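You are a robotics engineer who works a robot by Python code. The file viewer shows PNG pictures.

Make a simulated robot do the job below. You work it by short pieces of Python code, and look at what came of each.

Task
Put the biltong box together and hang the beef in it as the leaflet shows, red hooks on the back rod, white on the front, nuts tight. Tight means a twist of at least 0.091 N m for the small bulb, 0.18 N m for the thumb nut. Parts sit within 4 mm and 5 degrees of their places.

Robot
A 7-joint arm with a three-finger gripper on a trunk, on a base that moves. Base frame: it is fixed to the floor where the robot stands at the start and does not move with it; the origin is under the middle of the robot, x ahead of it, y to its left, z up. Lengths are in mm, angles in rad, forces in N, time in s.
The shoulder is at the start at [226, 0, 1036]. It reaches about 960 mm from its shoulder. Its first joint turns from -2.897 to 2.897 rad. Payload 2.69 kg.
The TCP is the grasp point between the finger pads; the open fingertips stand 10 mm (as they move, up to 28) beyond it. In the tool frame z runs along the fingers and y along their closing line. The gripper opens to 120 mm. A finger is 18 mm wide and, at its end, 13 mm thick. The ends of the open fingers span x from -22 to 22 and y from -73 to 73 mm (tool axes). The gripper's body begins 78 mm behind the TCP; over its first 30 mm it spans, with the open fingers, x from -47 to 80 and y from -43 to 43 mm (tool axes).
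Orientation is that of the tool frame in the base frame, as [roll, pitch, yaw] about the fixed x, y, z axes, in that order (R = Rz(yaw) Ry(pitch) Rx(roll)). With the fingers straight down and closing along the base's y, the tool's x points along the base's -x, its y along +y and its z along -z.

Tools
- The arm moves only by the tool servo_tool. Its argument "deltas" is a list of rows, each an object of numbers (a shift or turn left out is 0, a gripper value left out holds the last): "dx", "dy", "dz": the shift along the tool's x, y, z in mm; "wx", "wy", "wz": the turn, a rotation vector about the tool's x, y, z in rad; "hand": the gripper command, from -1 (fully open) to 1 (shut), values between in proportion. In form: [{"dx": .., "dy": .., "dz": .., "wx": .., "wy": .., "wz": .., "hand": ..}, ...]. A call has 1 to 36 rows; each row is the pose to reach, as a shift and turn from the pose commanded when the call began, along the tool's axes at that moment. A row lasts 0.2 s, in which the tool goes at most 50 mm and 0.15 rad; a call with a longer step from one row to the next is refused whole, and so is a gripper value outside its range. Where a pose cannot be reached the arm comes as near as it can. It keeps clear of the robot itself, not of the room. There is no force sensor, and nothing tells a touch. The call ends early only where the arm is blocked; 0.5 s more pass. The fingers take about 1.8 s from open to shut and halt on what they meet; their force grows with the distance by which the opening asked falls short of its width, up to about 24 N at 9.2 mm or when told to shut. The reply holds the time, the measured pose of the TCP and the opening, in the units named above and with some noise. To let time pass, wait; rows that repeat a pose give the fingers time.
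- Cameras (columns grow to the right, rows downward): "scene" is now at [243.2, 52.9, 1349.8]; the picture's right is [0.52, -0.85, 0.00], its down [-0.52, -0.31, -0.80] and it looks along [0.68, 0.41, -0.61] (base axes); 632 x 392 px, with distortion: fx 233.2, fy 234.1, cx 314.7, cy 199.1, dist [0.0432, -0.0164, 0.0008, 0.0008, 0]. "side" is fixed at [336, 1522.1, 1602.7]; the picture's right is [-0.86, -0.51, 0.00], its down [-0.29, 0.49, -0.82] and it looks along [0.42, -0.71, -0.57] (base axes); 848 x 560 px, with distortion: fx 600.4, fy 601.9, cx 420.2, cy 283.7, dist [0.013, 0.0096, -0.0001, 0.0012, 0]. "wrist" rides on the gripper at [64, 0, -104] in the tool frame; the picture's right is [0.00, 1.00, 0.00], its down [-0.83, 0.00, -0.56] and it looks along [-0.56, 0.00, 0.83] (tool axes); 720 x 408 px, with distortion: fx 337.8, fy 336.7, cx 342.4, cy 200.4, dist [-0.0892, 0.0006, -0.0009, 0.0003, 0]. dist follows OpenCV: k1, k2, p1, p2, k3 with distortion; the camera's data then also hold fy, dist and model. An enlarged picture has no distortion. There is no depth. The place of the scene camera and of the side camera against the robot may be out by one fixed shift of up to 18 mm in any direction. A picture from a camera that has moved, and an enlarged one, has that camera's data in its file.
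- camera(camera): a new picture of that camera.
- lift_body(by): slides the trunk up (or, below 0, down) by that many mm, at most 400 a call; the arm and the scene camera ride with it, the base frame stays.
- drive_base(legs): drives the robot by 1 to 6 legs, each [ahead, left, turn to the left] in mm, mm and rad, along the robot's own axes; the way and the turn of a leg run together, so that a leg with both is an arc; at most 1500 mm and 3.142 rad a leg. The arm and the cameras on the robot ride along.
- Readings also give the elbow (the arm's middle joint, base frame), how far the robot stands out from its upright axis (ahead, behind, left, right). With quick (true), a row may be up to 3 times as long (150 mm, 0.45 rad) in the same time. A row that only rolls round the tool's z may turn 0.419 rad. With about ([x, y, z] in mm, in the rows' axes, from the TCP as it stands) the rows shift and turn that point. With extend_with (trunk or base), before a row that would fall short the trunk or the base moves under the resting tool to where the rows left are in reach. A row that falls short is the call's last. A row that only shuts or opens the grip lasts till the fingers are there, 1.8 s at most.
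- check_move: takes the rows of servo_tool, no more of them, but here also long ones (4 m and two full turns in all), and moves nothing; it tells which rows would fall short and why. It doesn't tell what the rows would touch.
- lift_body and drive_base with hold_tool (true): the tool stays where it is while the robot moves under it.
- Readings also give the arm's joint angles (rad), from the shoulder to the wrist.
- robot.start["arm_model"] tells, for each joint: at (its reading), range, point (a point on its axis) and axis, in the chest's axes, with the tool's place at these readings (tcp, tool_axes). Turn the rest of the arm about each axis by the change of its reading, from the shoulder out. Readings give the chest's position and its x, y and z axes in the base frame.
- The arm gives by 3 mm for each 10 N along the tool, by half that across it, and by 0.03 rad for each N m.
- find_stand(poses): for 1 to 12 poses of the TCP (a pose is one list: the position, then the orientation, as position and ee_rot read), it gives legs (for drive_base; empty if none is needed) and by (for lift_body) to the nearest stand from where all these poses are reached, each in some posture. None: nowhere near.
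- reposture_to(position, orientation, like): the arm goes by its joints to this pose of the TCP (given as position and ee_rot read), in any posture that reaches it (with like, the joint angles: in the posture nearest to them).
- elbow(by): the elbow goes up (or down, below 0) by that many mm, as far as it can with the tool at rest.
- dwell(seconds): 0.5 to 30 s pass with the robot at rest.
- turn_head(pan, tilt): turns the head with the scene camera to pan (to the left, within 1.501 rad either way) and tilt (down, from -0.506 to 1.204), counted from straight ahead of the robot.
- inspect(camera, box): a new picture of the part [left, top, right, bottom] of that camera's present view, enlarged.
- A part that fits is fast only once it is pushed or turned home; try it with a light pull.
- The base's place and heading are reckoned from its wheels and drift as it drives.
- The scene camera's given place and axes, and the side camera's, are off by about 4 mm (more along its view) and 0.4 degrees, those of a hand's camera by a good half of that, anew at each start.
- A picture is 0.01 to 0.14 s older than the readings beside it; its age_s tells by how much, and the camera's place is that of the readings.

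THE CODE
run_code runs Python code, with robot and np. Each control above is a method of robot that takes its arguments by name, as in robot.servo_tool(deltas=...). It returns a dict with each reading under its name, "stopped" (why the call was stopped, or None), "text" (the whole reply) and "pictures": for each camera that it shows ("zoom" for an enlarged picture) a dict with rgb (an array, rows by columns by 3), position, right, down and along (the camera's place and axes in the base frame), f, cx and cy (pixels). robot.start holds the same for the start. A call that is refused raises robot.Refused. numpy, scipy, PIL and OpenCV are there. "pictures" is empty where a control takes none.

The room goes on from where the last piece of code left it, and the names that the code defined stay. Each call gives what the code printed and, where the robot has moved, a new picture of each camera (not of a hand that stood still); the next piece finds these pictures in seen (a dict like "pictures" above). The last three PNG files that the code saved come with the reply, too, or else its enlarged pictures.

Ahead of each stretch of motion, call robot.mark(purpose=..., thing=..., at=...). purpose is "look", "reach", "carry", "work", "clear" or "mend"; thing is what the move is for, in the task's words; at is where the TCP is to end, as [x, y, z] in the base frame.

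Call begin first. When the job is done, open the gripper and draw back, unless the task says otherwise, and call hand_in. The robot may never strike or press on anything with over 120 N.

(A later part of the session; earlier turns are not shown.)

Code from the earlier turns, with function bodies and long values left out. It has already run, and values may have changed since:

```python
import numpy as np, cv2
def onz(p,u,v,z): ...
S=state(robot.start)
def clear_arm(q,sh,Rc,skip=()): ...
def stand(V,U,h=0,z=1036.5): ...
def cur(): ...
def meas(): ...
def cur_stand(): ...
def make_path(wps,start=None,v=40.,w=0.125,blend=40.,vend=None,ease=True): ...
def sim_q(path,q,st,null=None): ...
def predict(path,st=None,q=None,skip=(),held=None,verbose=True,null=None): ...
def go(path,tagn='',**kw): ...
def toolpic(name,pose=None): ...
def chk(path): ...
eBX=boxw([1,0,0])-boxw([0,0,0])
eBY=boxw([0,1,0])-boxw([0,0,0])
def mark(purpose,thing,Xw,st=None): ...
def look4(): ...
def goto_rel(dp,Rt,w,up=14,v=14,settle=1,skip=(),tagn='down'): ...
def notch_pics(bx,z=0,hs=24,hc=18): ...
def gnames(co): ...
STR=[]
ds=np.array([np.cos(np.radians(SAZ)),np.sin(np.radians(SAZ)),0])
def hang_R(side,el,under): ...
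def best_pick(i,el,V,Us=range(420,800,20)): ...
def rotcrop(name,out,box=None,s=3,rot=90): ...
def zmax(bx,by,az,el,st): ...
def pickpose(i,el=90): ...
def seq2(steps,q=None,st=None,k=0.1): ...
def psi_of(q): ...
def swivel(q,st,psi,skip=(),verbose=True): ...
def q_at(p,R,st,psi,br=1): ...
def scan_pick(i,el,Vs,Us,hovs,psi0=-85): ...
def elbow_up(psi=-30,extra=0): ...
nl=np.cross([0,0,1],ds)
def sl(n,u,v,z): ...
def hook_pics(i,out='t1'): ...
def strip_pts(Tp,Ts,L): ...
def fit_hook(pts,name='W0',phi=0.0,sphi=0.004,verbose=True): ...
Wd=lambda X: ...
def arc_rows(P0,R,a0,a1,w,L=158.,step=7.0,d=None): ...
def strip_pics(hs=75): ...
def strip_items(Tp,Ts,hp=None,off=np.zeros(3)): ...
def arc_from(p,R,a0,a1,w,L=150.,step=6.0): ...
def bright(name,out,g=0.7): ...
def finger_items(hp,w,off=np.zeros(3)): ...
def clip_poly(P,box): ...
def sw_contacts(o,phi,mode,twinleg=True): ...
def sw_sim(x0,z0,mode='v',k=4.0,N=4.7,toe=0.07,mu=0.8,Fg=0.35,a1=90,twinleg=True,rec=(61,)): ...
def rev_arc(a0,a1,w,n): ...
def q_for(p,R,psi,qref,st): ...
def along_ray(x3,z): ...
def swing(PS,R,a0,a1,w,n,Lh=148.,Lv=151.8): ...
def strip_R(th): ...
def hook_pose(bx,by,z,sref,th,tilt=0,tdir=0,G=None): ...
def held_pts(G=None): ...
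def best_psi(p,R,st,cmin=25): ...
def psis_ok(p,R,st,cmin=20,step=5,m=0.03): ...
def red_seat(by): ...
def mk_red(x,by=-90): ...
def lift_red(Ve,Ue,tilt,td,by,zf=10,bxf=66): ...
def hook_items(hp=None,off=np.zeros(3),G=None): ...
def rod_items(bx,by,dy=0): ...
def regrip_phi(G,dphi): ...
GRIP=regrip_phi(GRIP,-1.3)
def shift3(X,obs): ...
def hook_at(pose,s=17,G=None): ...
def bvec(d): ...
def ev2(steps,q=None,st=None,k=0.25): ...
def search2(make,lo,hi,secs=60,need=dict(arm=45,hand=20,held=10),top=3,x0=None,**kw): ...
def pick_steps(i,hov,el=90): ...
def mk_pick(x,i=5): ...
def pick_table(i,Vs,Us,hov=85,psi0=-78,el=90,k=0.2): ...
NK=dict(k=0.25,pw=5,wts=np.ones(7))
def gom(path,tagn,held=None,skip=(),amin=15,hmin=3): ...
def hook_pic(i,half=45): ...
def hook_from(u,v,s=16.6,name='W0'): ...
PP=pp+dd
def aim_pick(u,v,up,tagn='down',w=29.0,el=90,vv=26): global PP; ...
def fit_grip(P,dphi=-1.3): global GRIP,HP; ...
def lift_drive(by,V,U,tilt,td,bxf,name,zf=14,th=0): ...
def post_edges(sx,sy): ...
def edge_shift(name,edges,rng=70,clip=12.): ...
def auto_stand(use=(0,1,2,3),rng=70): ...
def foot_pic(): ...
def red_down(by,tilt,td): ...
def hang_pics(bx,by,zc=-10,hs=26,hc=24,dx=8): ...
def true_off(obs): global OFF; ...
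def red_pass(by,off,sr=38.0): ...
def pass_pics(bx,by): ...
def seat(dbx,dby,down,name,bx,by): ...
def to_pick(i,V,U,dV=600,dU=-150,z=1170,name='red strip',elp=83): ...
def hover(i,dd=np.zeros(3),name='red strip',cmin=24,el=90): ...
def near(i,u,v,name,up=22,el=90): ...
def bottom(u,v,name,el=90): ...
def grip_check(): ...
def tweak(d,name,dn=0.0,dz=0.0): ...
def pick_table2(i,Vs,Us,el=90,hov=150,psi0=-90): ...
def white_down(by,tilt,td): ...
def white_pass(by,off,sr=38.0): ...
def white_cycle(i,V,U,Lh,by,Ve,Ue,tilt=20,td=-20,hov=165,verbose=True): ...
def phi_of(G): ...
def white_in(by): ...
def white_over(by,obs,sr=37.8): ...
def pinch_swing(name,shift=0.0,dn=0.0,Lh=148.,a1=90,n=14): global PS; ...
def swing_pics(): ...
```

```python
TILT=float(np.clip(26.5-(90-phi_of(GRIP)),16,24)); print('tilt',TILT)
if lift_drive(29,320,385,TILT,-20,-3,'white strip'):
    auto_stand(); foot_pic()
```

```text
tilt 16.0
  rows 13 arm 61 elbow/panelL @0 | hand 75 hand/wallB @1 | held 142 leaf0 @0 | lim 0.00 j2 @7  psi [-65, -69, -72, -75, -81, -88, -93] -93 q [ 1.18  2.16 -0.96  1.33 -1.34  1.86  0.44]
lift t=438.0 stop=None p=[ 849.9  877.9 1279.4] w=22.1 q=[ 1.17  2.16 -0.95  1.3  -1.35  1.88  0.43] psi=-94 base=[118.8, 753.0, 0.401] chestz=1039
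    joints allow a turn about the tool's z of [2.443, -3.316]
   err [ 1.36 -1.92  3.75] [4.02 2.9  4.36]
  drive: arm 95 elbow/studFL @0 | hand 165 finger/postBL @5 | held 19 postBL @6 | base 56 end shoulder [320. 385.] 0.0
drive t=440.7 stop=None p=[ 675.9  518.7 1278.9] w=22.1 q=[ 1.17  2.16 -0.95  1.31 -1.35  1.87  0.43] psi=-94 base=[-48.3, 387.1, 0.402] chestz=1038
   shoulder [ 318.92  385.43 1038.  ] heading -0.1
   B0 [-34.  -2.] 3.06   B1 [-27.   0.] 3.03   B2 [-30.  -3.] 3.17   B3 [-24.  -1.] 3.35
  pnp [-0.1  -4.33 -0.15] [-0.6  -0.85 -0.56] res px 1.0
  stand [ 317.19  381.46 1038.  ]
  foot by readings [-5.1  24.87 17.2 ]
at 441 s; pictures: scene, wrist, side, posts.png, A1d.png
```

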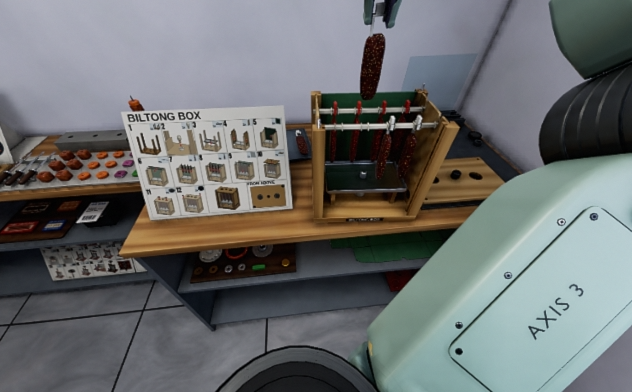

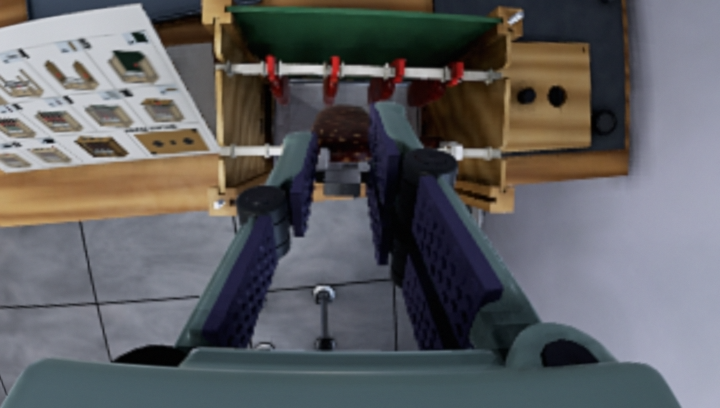

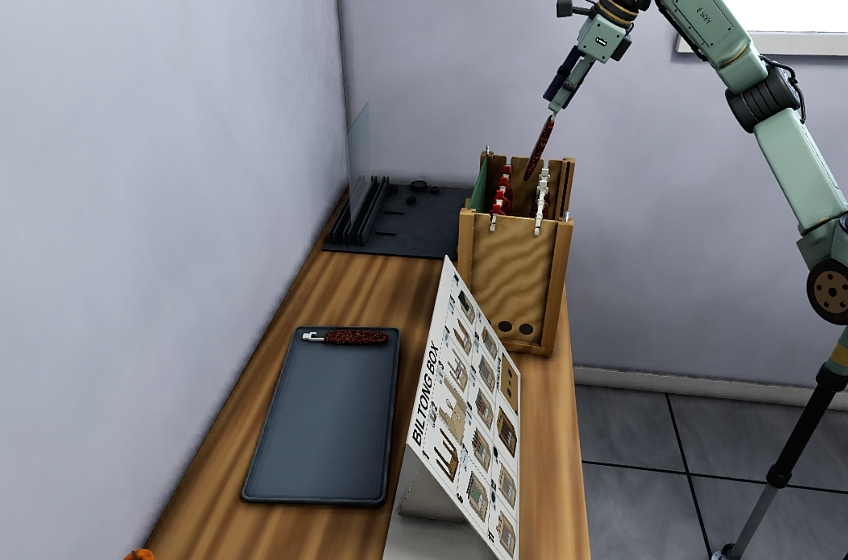

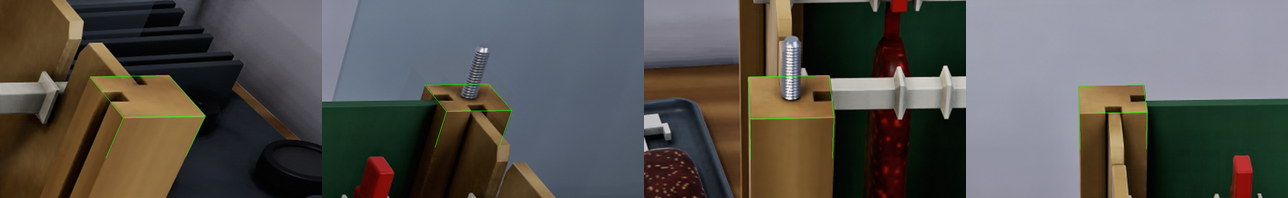

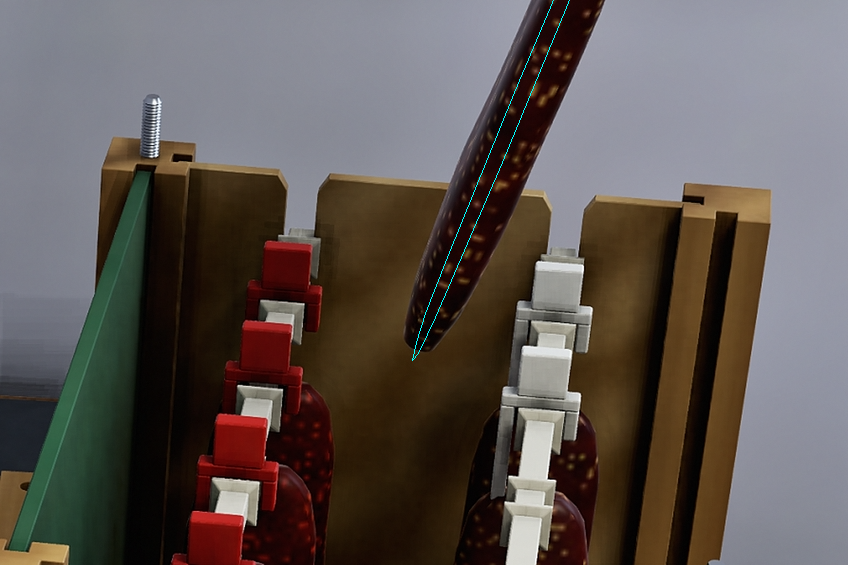

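```python
white_in(29.0)
```

```text
rows 9 arm 193 fore/postFR @8 | hand 23 finger/rodF @8 | held 9 rodF @8 | lim 0.02 j2 @0  psi [-93, -93, -92, -91, -89, -88, -87, -86, -85] -85 q [ 1.06  2.04 -1.28  1.34 -1.34  1.87  1.22]
down t=443.6 stop=None p=[ 719.8  520.  1120.9] w=22.1 q=[ 1.05  2.05 -1.29  1.33 -1.33  1.86  1.22] psi=-84 base=[-48.5, 386.7, 0.402] chestz=1037
    joints allow a turn about the tool's z of [1.745, -4.189]
   err [0.69 1.34 2.74] [-3.35 -2.7  -2.16]
t1 tile 645 429
hook s=17 by readings [-9.88 29.96 16.73]
at 444 s; pictures: scene, wrist, side, t1.png
```

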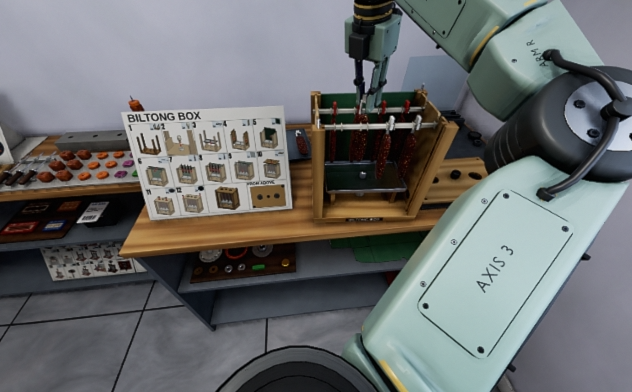

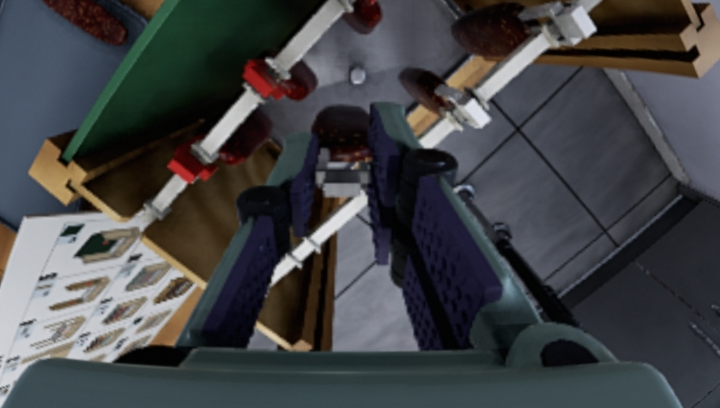

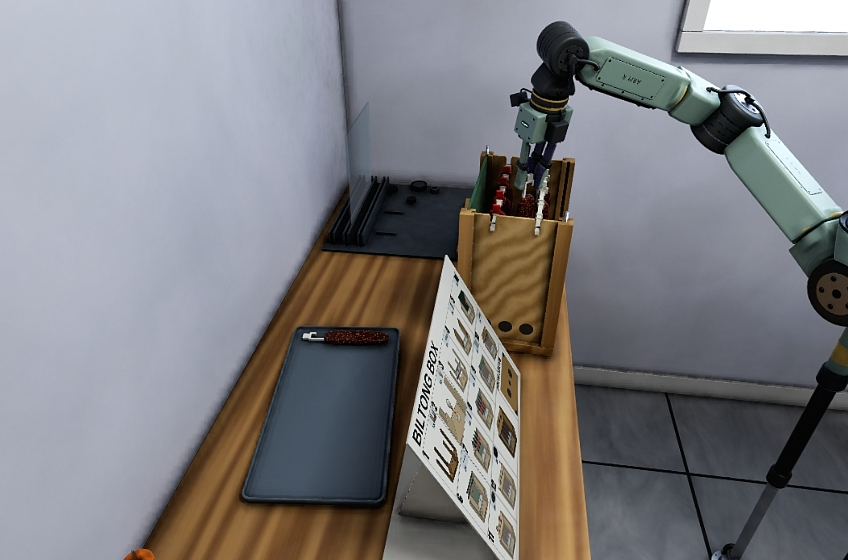

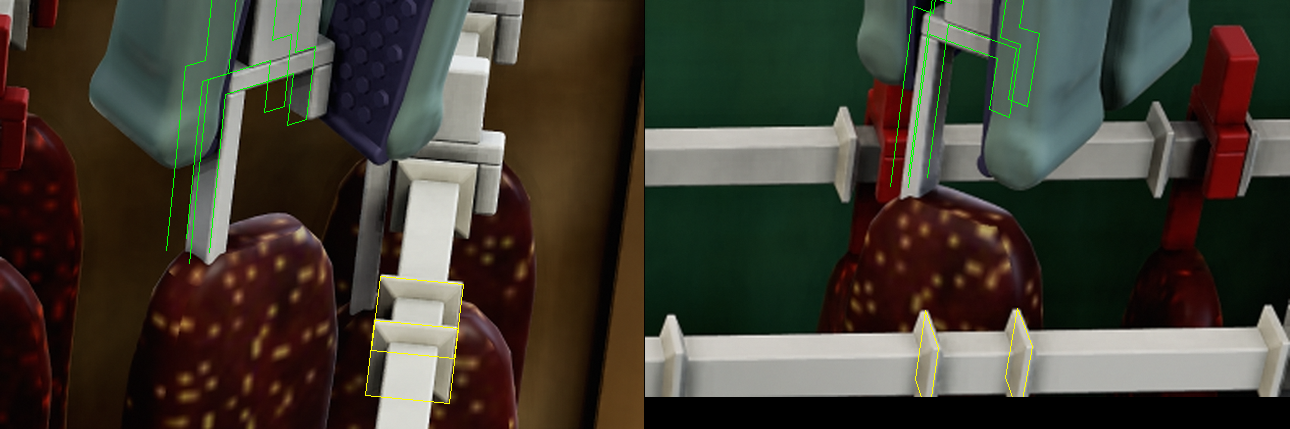

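```python
white_over(29.0,[('A0',19,-4),('B0',10,5)],sr=38.2)
```

```text
offset [-2.85 -1.16  0.4 ] res [ 0.   0.2  0.1 -0.2]
  true hook [-12.73  28.81  17.13] true-cmd [-1.73 -0.19  3.13]
  rows 10 arm 184 fore/studFL @6 | hand 79 finger/postFL @9  | lim 0.08 j2 @9  psi [-84, -83, -82, -81, -80, -79, -78, -78, -78, -78] -78 q [ 1.07  2.08 -1.37  1.4  -1.26  1.91  2.03]
pass t=445.8 stop=None p=[ 691.6  508.  1097.6] w=22.1 q=[ 1.08  2.08 -1.37  1.4  -1.26  1.9   2.03] psi=-78 base=[-48.5, 386.7, 0.402] chestz=1037
    joints allow a turn about the tool's z of [0.873, -5.061]
   err [ 0.31 -0.84  1.04] [ 4.26 -2.86 -2.66]
t1 tile 648 429
hook s=17 by readings [-38.76  28.36  -6.55]
at 446 s; pictures: scene, wrist, side, t1.png
```

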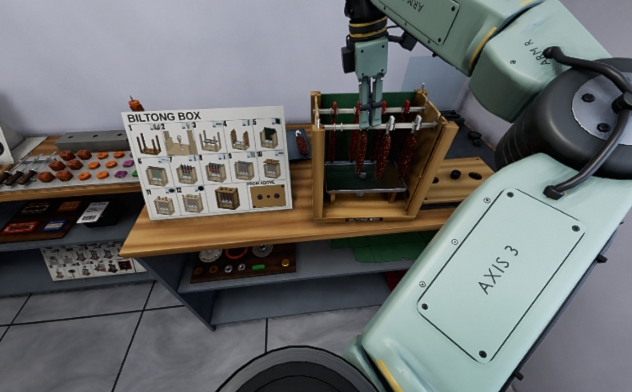

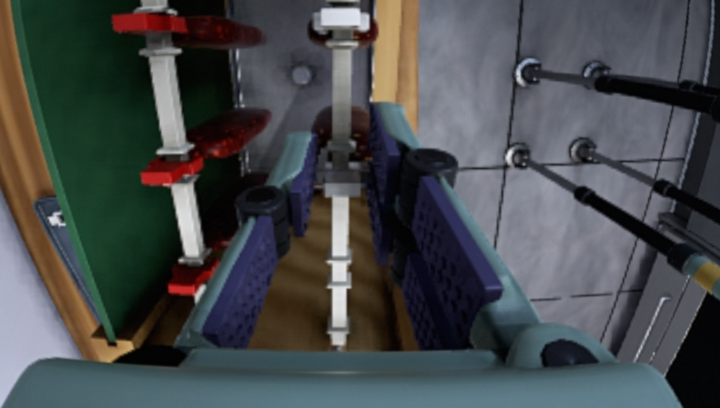

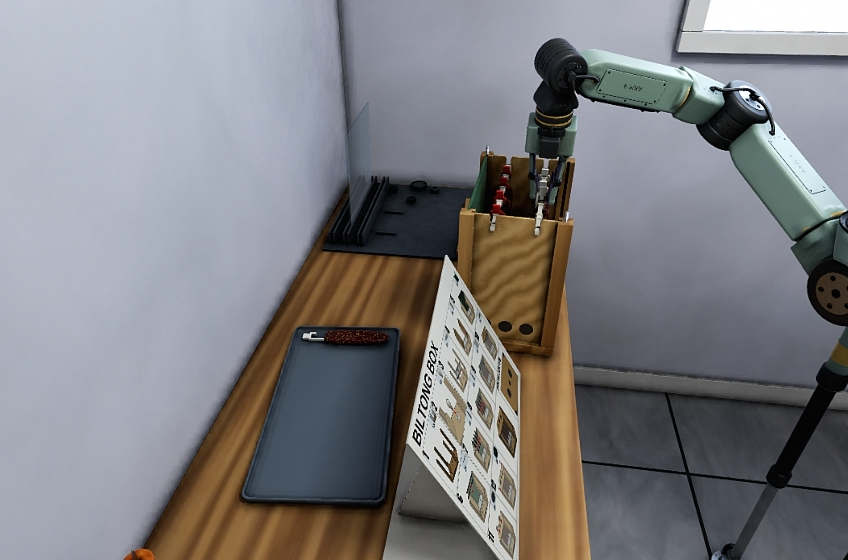

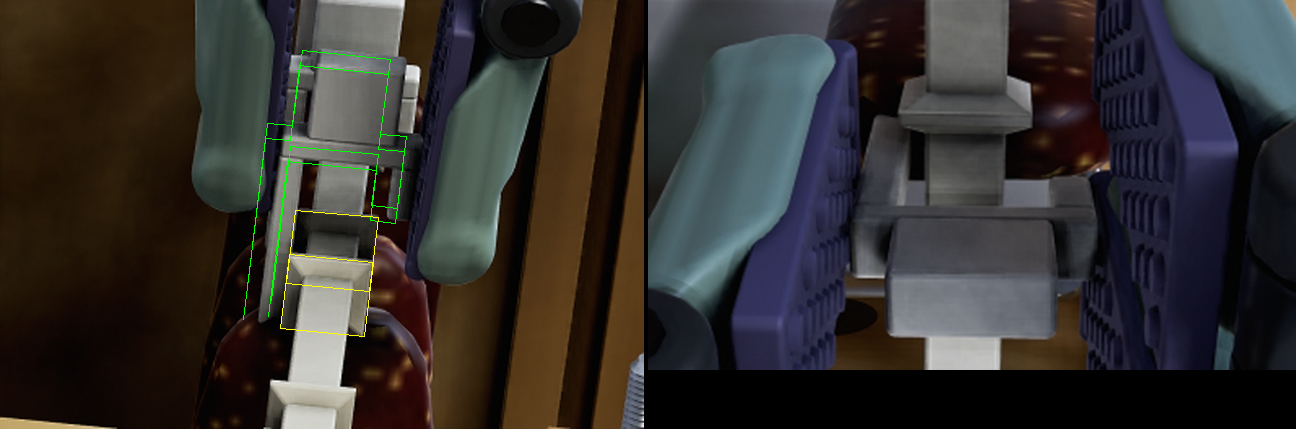

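```python
def hook_vs_collar(u,v,zh):
    "u,v: middle of the far collar's top ridge in the wrist tile; zh: box height of the hook's s=17"
    hp=meas(); H=hook_at(hp); X=onz(toolpic('W0',hp),u-648,v,H[2]+(-19.4-zh)); d=X-H
    r=np.array([d@eBX,d@eBY+8]); print('  slot centre from the hook: bx %.1f by %.1f'%tuple(r)); return r
r=hook_vs_collar(965.5,133,-6.3)
if np.abs(r).max()<2.5: seat(0.8*r[0],0.7*r[1],16.6,'white strip',-40.4,29)
```

```text
slot centre from the hook: bx 0.9 by 2.3
seat t=446.8 stop=None p=[ 691.4  511.6 1082.2] w=22.1 q=[ 1.08  2.06 -1.38  1.43 -1.27  1.88  2.05] psi=-78 base=[-48.5, 386.7, 0.402] chestz=1037
    joints allow a turn about the tool's z of [0.873, -5.061]
   err [-0.03  1.    2.24] [ 4.26 -2.86 -2.66]
open t=447.3 stop=None p=[ 691.3  511.5 1082.3] w=29.3 q=[ 1.08  2.06 -1.38  1.43 -1.27  1.88  2.05] psi=-78 base=[-48.5, 386.7, 0.402] chestz=1037
    joints allow a turn about the tool's z of [0.873, -5.061]
   err [-0.13  0.9   2.34] [ 4.26 -2.86 -2.66]
t1 tile 432 282
at 447 s; pictures: scene, wrist, side, t1.png
```

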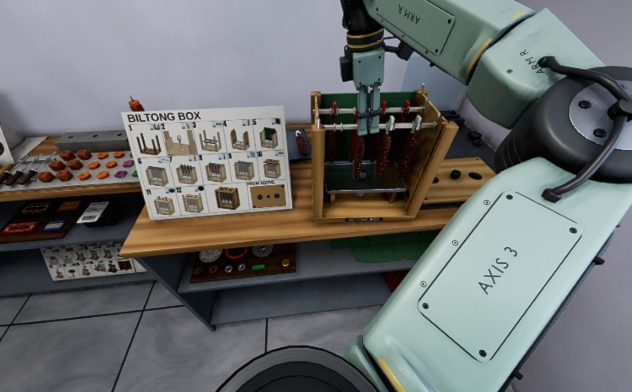

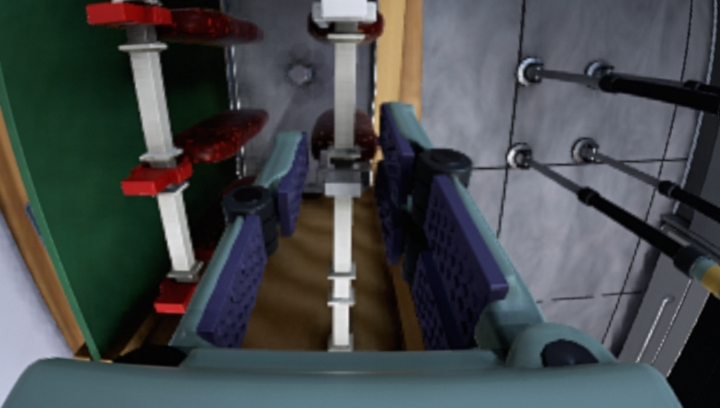

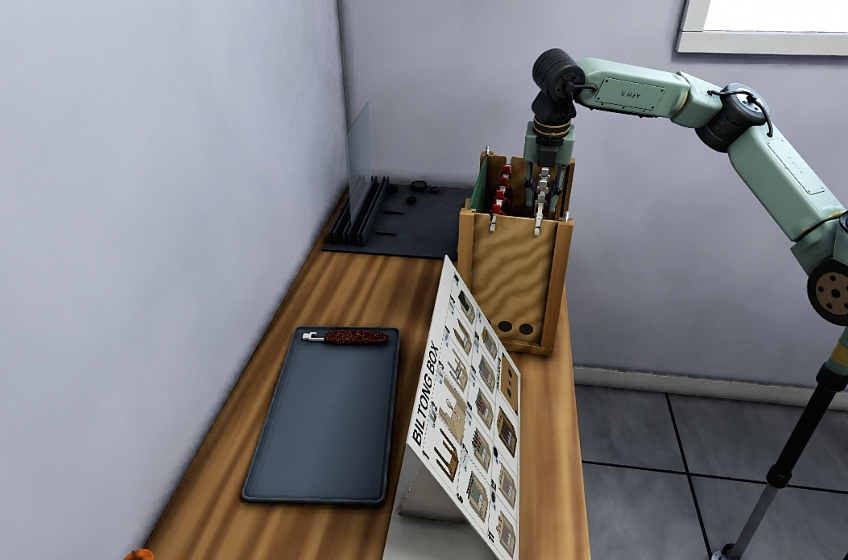

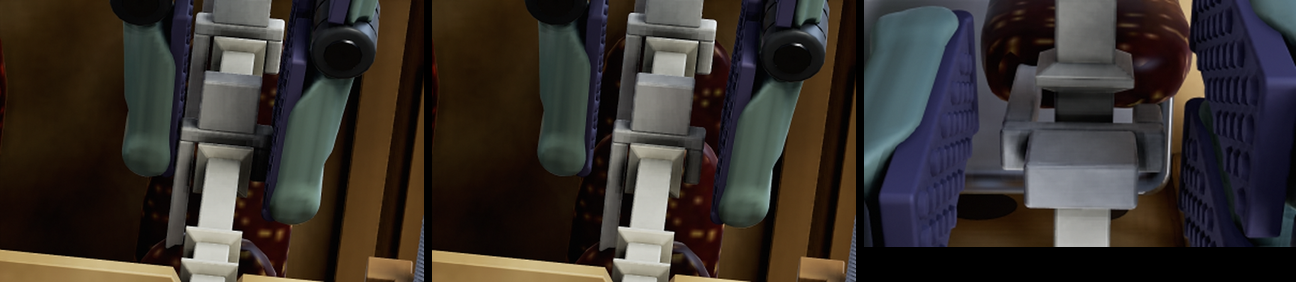

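```python
def w0_eval(V,U,hov,el=90):
    pp,Rk=pickpose(0,el); st=stand(V,U,0,1038); nl_=lambda k:dict(k=k,pw=5,wts=np.ones(7))
    q=q_at(pp+[0,0,hov],Rk,st,-93)
    if q is None: print((V,U,hov),'no hover'); return
    c0=clear_arm(q,*st,()); out=[c0]
    for up,psi in ((60,-50),(32,-56),(0,-46),(0,-40)):
        qq=q_at(pp+[0,0,up],Rk,st,psi); out.append(clear_arm(qq,*st,()) if qq is not None else (-99,'-'))
    qq=q_at(pp+[0,0,152]-40*ds,Rk,st,-66); out.append(clear_arm(qq,*st,()))
    print((V,U,hov),'q4 %.2f'%q[3],' | '.join('%.0f %s'%c for c in out))
for V,U in [(622,590),(622,605),(622,620),(627,605),(627,620)]:
    for hov in (180,200): w0_eval(V,U,hov)
```

```text
(622, 590, 180) q4 0.57 20 elbow/leaf5 | 29 elbow/panelL | 11 elbow/panelL | 18 elbow/postBL | 27 elbow/postBL | 25 upper/studFL
(622, 590, 200) q4 0.48 27 elbow/leaf5 | 29 elbow/panelL | 11 elbow/panelL | 18 elbow/postBL | 27 elbow/postBL | 25 upper/studFL
(622, 605, 180) q4 0.48 18 elbow/leaf5 | 38 elbow/postBL | 21 fore/postBL | 21 elbow/leaf5 | 27 elbow/leaf5 | 31 elbow/panelL
(622, 605, 200) q4 0.34 26 elbow/leaf5 | 38 elbow/postBL | 21 fore/postBL | 21 elbow/leaf5 | 27 elbow/leaf5 | 31 elbow/panelL
(622, 620, 180) q4 0.33 17 elbow/leaf5 | 33 elbow/leaf5 | 17 elbow/leaf5 | 15 elbow/leaf5 | 20 elbow/leaf5 | 38 elbow/panelL
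(622, 620, 200) no hover
(627, 605, 180) q4 0.56 19 elbow/leaf5 | 37 elbow/postBL | 19 fore/postBL | 25 elbow/leaf5 | 31 elbow/leaf5 | 31 elbow/panelL
(627, 605, 200) q4 0.46 27 elbow/leaf5 | 37 elbow/postBL | 19 fore/postBL | 25 elbow/leaf5 | 31 elbow/leaf5 | 31 elbow/panelL
(627, 620, 180) q4 0.46 17 elbow/leaf5 | 37 elbow/leaf5 | 21 elbow/leaf5 | 19 elbow/leaf5 | 25 elbow/leaf5 | 37 elbow/panelL
(627, 620, 200) q4 0.28 25 elbow/leaf5 | 37 elbow/leaf5 | 21 elbow/leaf5 | 19 elbow/leaf5 | 25 elbow/leaf5 | 37 elbow/panelL
at 447 s; pictures: none, as the robot has not moved
```

```python
if to_pick(0,624,608,dV=605,dU=-205,name='white strip'): hook_pic(0)
```

```text
rows 17 arm 165 elbow/postFL @16 | hand 76 finger/postFL @0  | lim 0.03 j6 @16  psi [-78, -80, -82, -84, -86, -88, -90, -91, -92] -92 q [ 0.64  2.08 -1.39  0.52 -1.42  1.98 -0.16]
out t=451.3 stop=None p=[ 795.1  526.7 1173.2] w=29.8 q=[ 0.62  2.08 -1.38  0.48 -1.45  1.99 -0.17] psi=-93 base=[-48.6, 386.7, 0.402] chestz=1037
    joints allow a turn about the tool's z of [3.142, -2.793]
   err [-0.09 -0.41  3.2 ] [ 1.64  2.3  -0.94]
  drive: arm 47 elbow/studFL @4 | hand 59 finger/panelB @0  | base 21 end shoulder [624. 608.] -0.0
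drive t=453.9 stop=None p=[ 987.7  856.2 1172.7] w=29.8 q=[ 0.62  2.08 -1.38  0.48 -1.45  1.99 -0.17] psi=-93 base=[142.7, 719.1, 0.398] chestz=1038
   shoulder [ 622.17  610.14 1038.  ] heading -0.2
at 454 s; pictures: scene, wrist, side, W0.png
```

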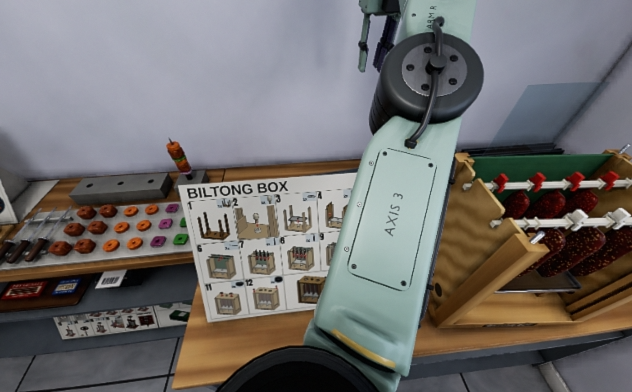

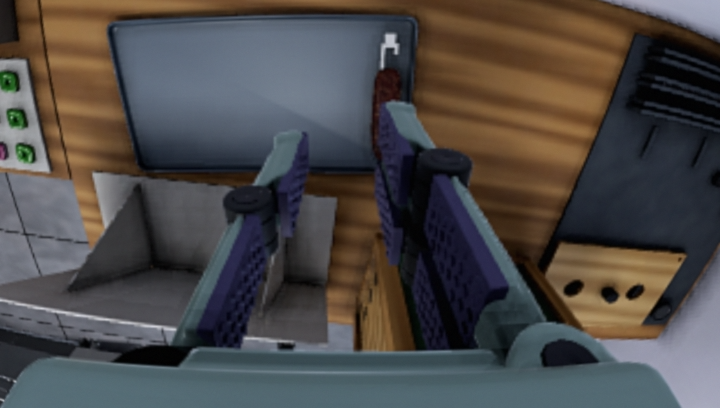

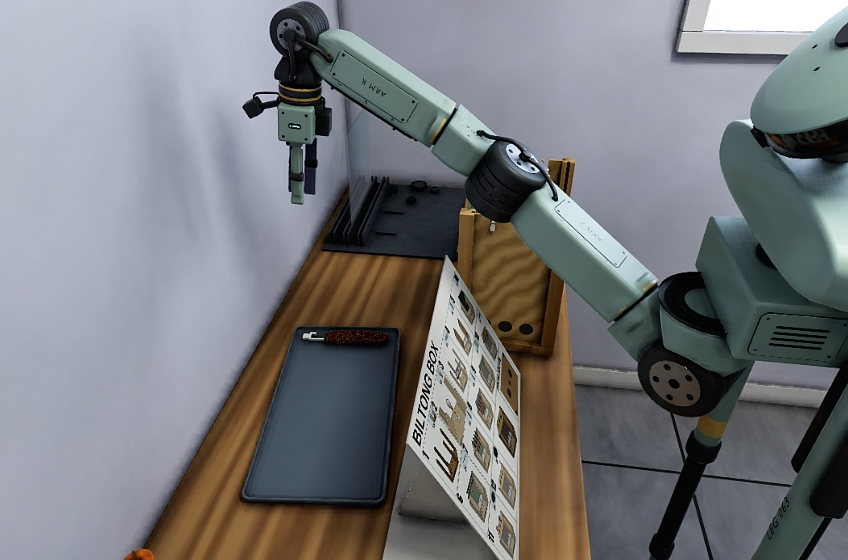

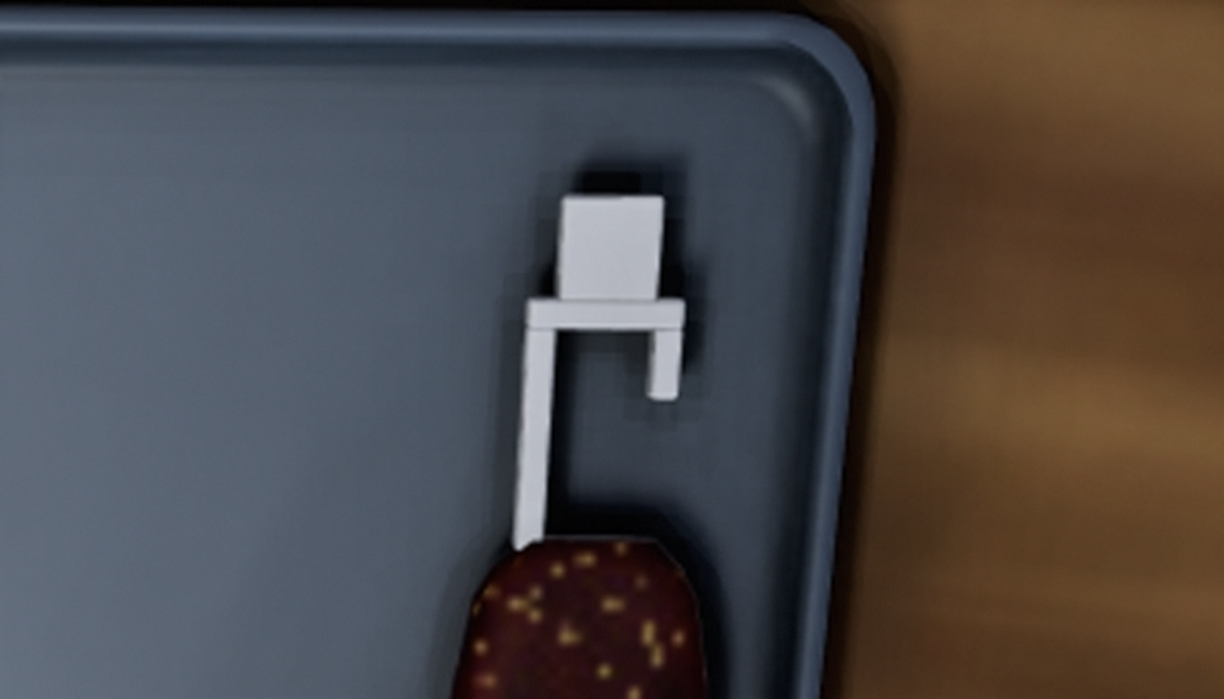

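```python
X17=hook_from(605,329); dd=X17-(STR[0]-17*ds); print('offset along/across',dd@ds,dd@nl)
hover(0,dd,name='white strip',cmin=21)
```

```text
offset along/across 0.9308574832120032 1.0088120730523544
  hover 190
  rows 7 arm 24 elbow/leaf5 @6 | hand 24 hand/wallB @6  | lim 0.04 j6 @0  psi [-92, -92, -91, -91, -90, -90, -89] -89 q [ 0.58  1.85 -1.53  0.37 -1.5   1.85 -0.33]
hover t=456.5 stop=None p=[1043.2  816.  1006.1] w=29.8 q=[ 0.55  1.85 -1.51  0.31 -1.54  1.85 -0.35] psi=-91 base=[143.0, 719.5, 0.398] chestz=1038
    joints allow a turn about the tool's z of [3.491, -2.618]
   err [0.68 0.07 3.1 ] [ 2.88 -1.8  -0.81]
   (np.float64(22.4305412284301), 'elbow/leaf5')
  elbow: psi -91 -> -33  dz 17 clr 22 elbow/leaf5 [ 0.48  1.98 -2.54  0.31 -0.55  1.72 -0.43]
elbow t=457.8 stop=None p=[1043.   816.2 1006.2] w=29.8 q=[ 0.54  1.93 -2.02  0.31 -1.04  1.78 -0.38] psi=-61 base=[142.9, 719.5, 0.398] chestz=1038
   arm clearance (np.float64(35.66573137315844), 'elbow/leaf5')
at 458 s; pictures: scene, wrist, side, W0.png
```

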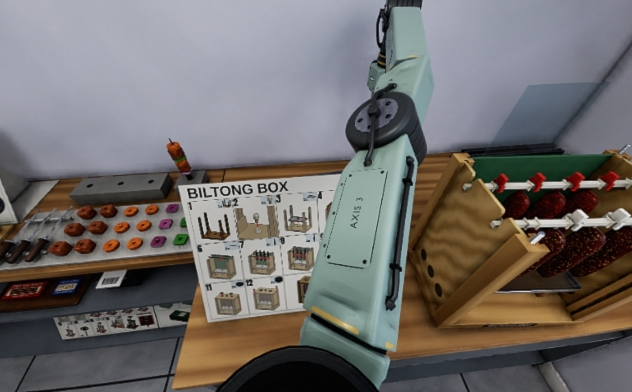

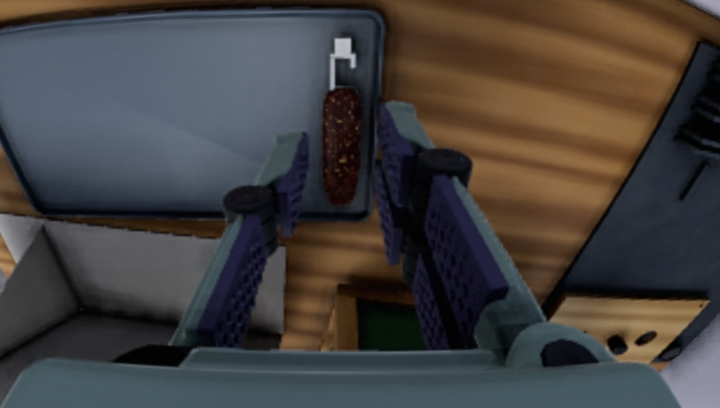

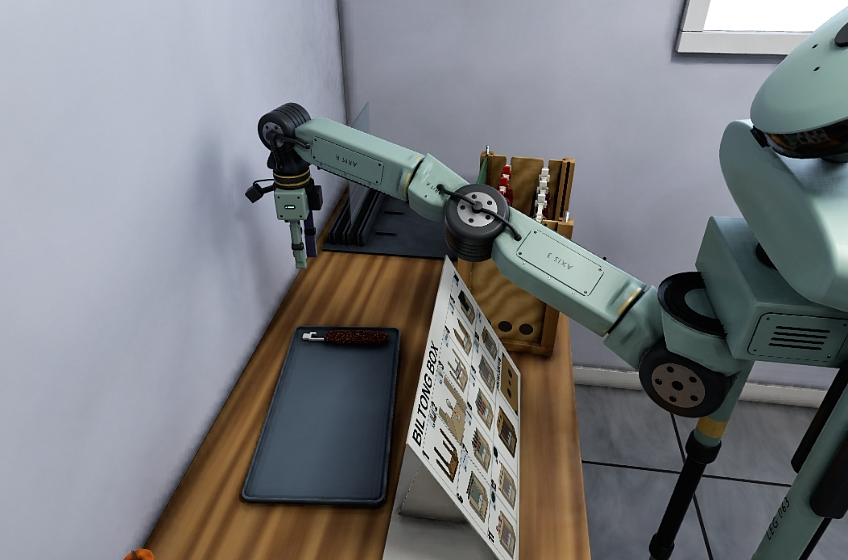

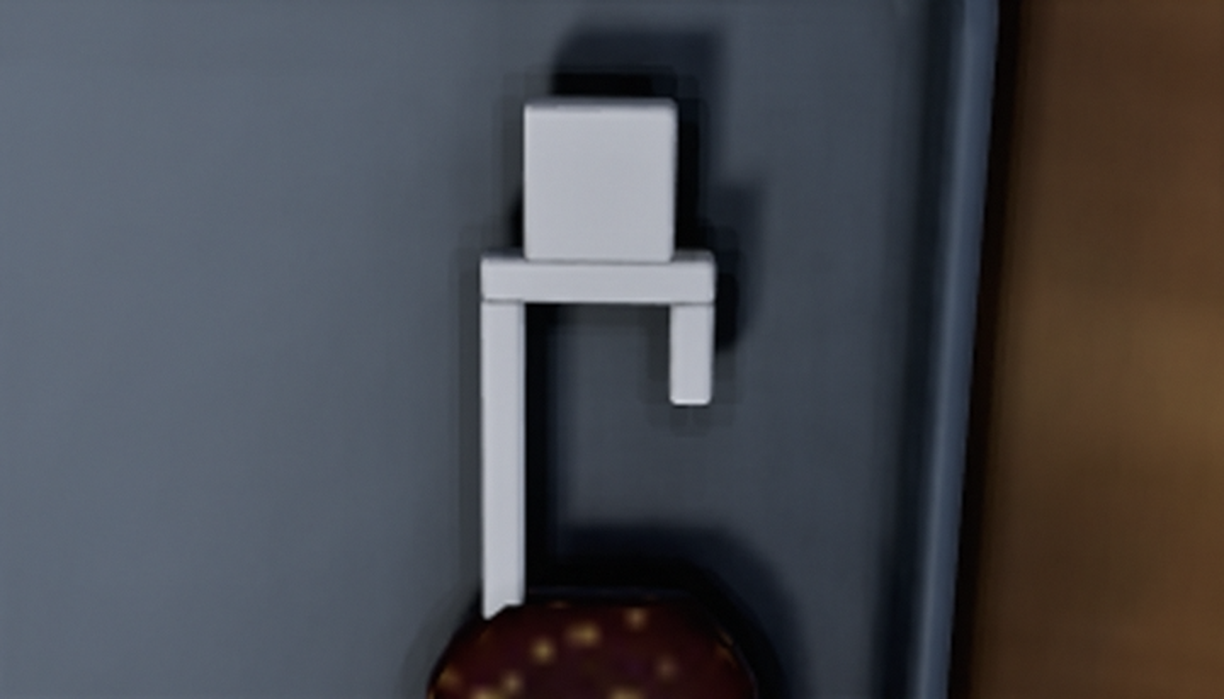

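```python
path=aim_pick(598,303,80,vv=30); Rc=path[-1][1]; st=cur_stand()
for up in (150,120,90,70,50,30,15,0):
    row=[]
    for psi in (-70,-65,-60,-55,-50,-45,-40,-35):
        q=q_for(PP+[0,0,up+2],Rc,psi,S['q'],st); row.append('  --' if q is None else '%4.0f'%clear_arm(q,*st,())[0])
    print('%3d'%up,''.join(row))
```

```text
to go: along 0.3 across 0.3 down 191.6
150   33  39  44  49  54  58  63  67
120   27  34  40  45  51  56  61  66
 90   20  27  33  39  45  50  55  60
 70   15  21  27  33  39  45  50  55
 50   10  16  21  27  33  38  43  48
 30    2  10  15  20  26  31  36  41
 15   -6   2   9  15  20  25  30  34
  0  -14  -7   0   7  14  19  23  28
at 458 s; pictures: none, as the robot has not moved
```

```python
mark('reach','white strip',PP)
path=make_path([(PP+[0,0,80],Rc,28.5)],v=32)
predict(path,null=dict(NK,k=0.14))
if predict.res['arm']>=20 and chk(path):
    go(path,'down'); print(clear_arm(S['q'],*cur_stand(),()))
    elbow_up(-30,extra=6)
    path=make_path([(PP+[0,0,20],Rc,28.5)],v=26); predict(path,skip=('bench',),null=dict(NK,k=0.14))
    if predict.res['arm']>=22 and chk(path):
        go(path,'down'); print(clear_arm(S['q'],*cur_stand(),()))
hook_pic(0,65)
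```

```text
rows 5 arm 23 elbow/leaf5 @4 | hand 23 hand/wallB @4  | lim 0.23 j2 @0  psi [-62, -62, -63, -64, -65] -65 q [ 0.73  1.84 -1.94  0.72 -1.12  1.54 -0.19]
down t=459.2 stop=None p=[1043.9  816.4  893. ] w=29.8 q=[ 0.7   1.89 -2.07  0.72 -0.99  1.5  -0.21] psi=-57 base=[143.0, 719.5, 0.398] chestz=1038
    joints allow a turn about the tool's z of [3.316, -2.793]
   err [1.26 0.01 1.6 ] [ 3.47 -3.54  1.84]
(np.float64(33.472220867753705), 'elbow/leaf5')
  elbow: psi -57 -> -32  dz 29 clr 33 elbow/leaf5 [ 0.59  2.   -2.53  0.72 -0.55  1.4  -0.33]
elbow t=460.4 stop=None p=[1043.6  815.6  892.9] w=29.8 q=[ 0.59  2.01 -2.55  0.72 -0.53  1.39 -0.33] psi=-31 base=[143.0, 719.5, 0.398] chestz=1038
   arm clearance (np.float64(61.22691379744472), 'elbow/leaf5')
  rows 4 arm 27 elbow/leaf5 @3 | hand 23 hand/wallB @0  | lim 0.08 j3 @0  psi [-34, -37, -40, -43] -43 q [ 0.66  1.89 -2.34  0.77 -0.78  1.34 -0.25]
down t=461.6 stop=None p=[1042.1  815.9  832.9] w=29.8 q=[ 0.65  1.9  -2.38  0.77 -0.74  1.33 -0.26] psi=-41 base=[143.0, 719.5, 0.398] chestz=1037
    joints allow a turn about the tool's z of [3.316, -2.793]
   err [-0.54 -0.49  1.5 ] [ 2.47 -1.81  1.83]
(np.float64(30.27692204932694), 'elbow/leaf5')
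at 462 s; pictures: scene, wrist, side, W0.png
```

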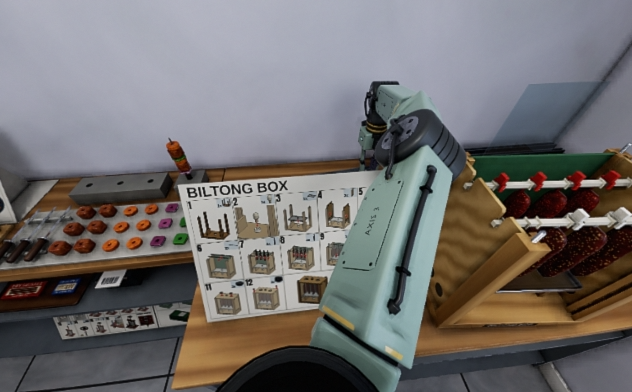

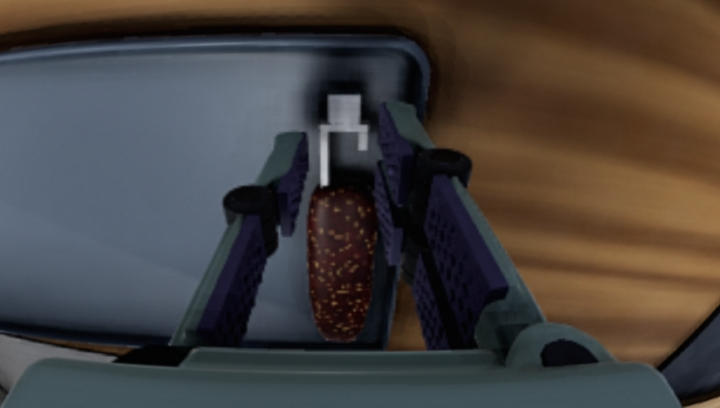

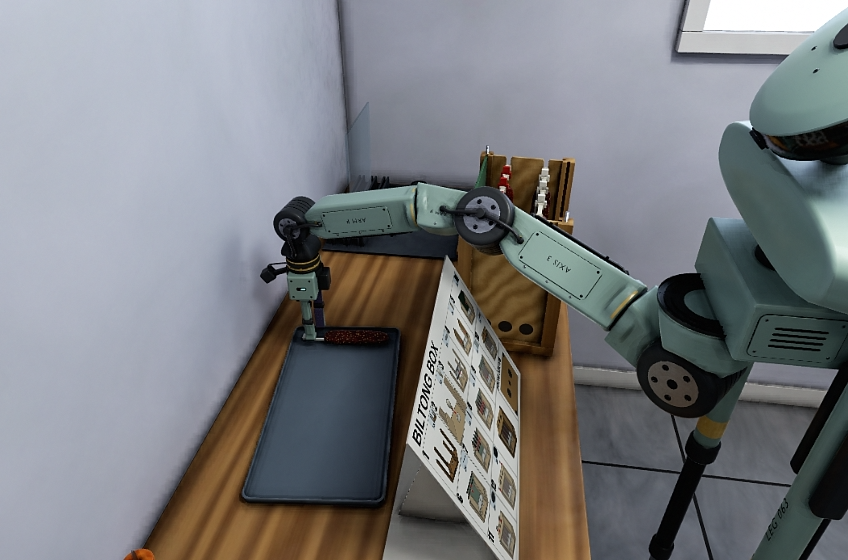

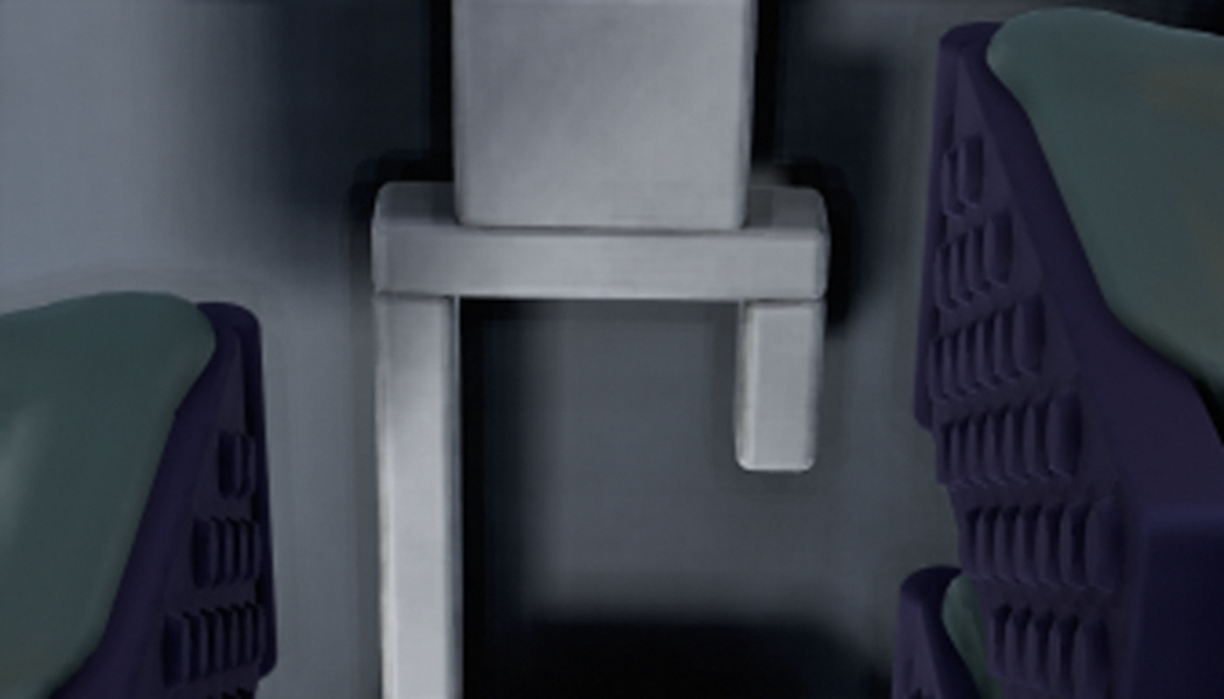

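```python
bottom(600-14,298,'white strip')
```

```text
to go: along 0.7 across 0.3 down 18.3
  rows 3 arm 16 elbow/leaf5 @2 | hand 23 hand/wallB @2  | lim 0.22 j3 @0  psi [-43, -45, -46] -46 q [ 0.68  1.85 -2.29  0.77 -0.84  1.33 -0.23]
down t=462.5 stop=None p=[1042.9  818.   815.1] w=29.8 q=[ 0.68  1.85 -2.29  0.77 -0.85  1.32 -0.23] psi=-47 base=[142.9, 719.5, 0.398] chestz=1037
    joints allow a turn about the tool's z of [3.316, -2.793]
   err [-0.22  1.04  2.  ] [ 2.69 -4.68  4.49]
   (np.float64(17.31050263133595), 'elbow/leaf5')
at 462 s; pictures: scene, wrist, side, W0.png
```

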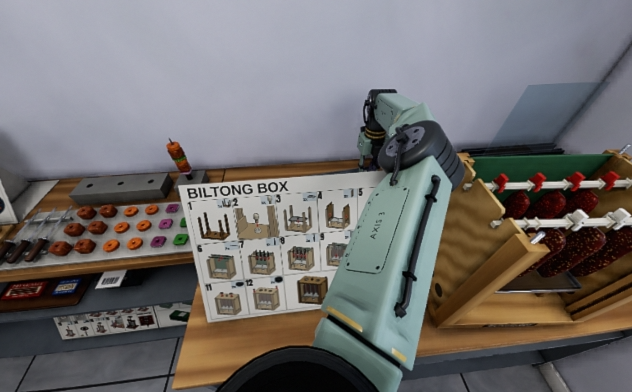

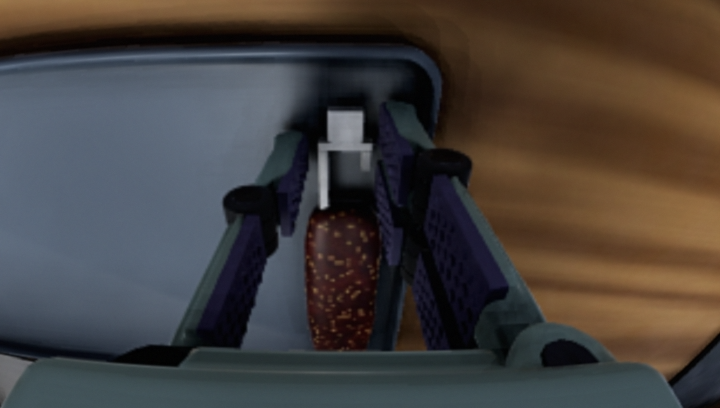

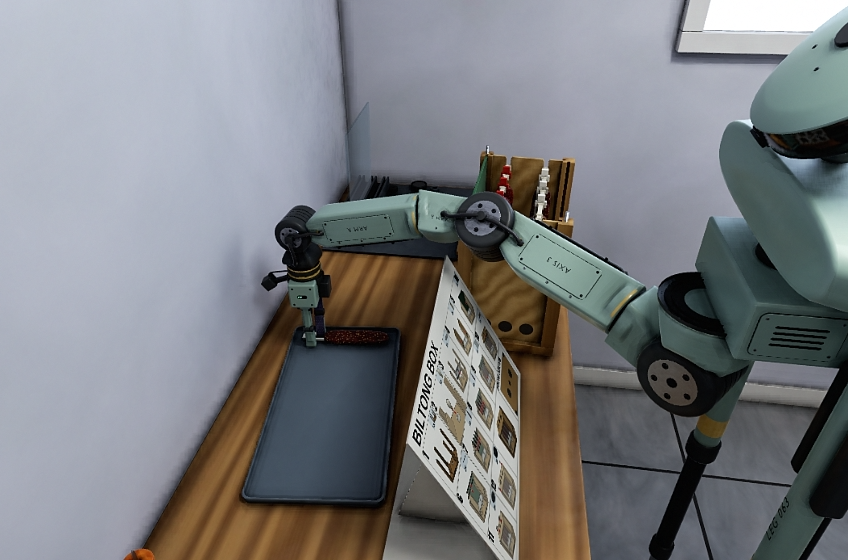

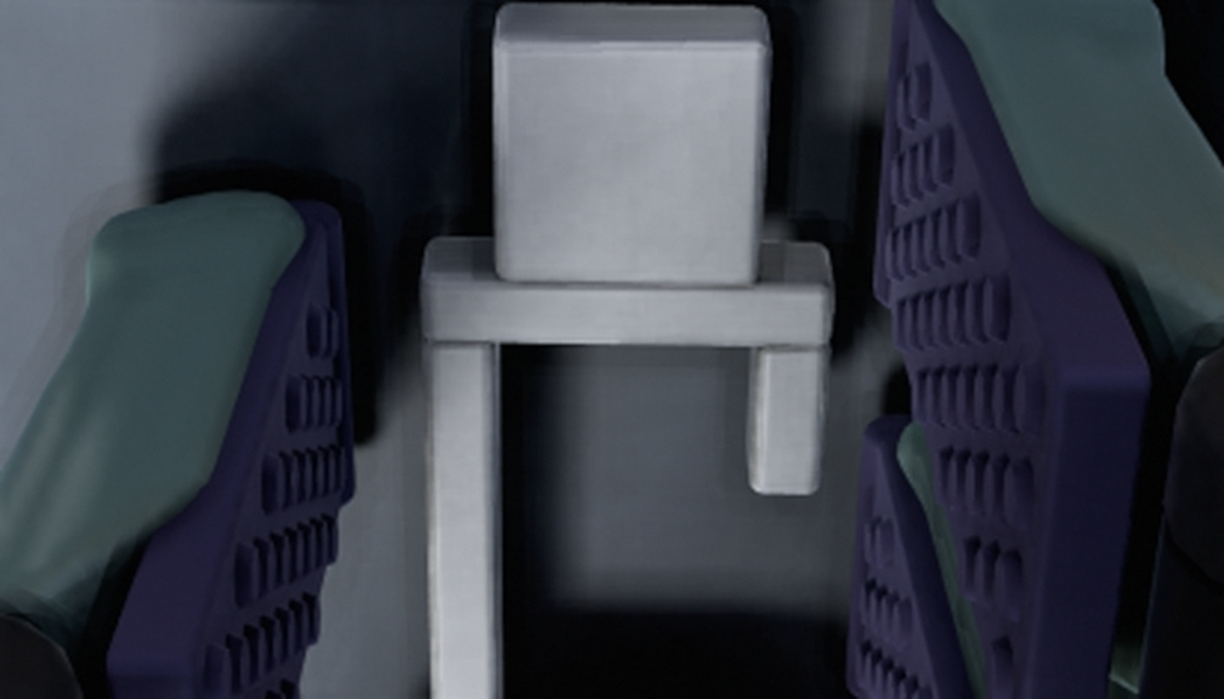

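```python
p,R=cur()
for Lh in (30.,50.):
    for k in (0.1,0.3):
        o=sim_q(swing(p,R,0,90,20.,12,Lh),S['q'],cur_stand(),dict(NK,k=k)); print(Lh,k,[int(clear_arm(a[0],*cur_stand(),())[0]) for a in o],'psi %.0f'%np.degrees(psi_of(o[-1][0])))
```

```text
30.0 0.1 [21, 28, 35, 41, 45, 48, 49, 50, 51, 51, 49, 47] psi -61
30.0 0.3 [18, 22, 26, 30, 31, 32, 32, 32, 31, 30, 27, 23] psi -75
50.0 0.1 [22, 29, 37, 42, 43, 45, 46, 47, 48, 48, 47, 45] psi -60
50.0 0.3 [19, 23, 28, 29, 28, 27, 26, 24, 22, 19, 16, 12] psi -75
at 462 s; pictures: none, as the robot has not moved
```

```python
p,R=cur(); PS=p
path=[(PS,R,20.0)]+swing(PS,R,0,90,20.0,12,32.)
mark('carry','white strip',path[-1][0])
if chk(path): go(path,'swing'); print(clear_arm(S['q'],*cur_stand(),())); swing_pics()
```

```text
swing t=465.8 stop=None p=[1013.5  802.1  967.1] w=22.0 q=[ 0.82  2.02 -1.98  0.86 -0.97  1.58 -0.17] psi=-59 base=[142.9, 719.5, 0.398] chestz=1038
    joints allow a turn about the tool's z of [3.316, -2.793]
   err [-1.92  1.17  2.2 ] [ 2.69 -4.68  4.49]
(np.float64(52.51984653049465), 'elbow/panelL')
t1 tile 644 429
at 466 s; pictures: scene, wrist, side, W0.png, t1.png
```

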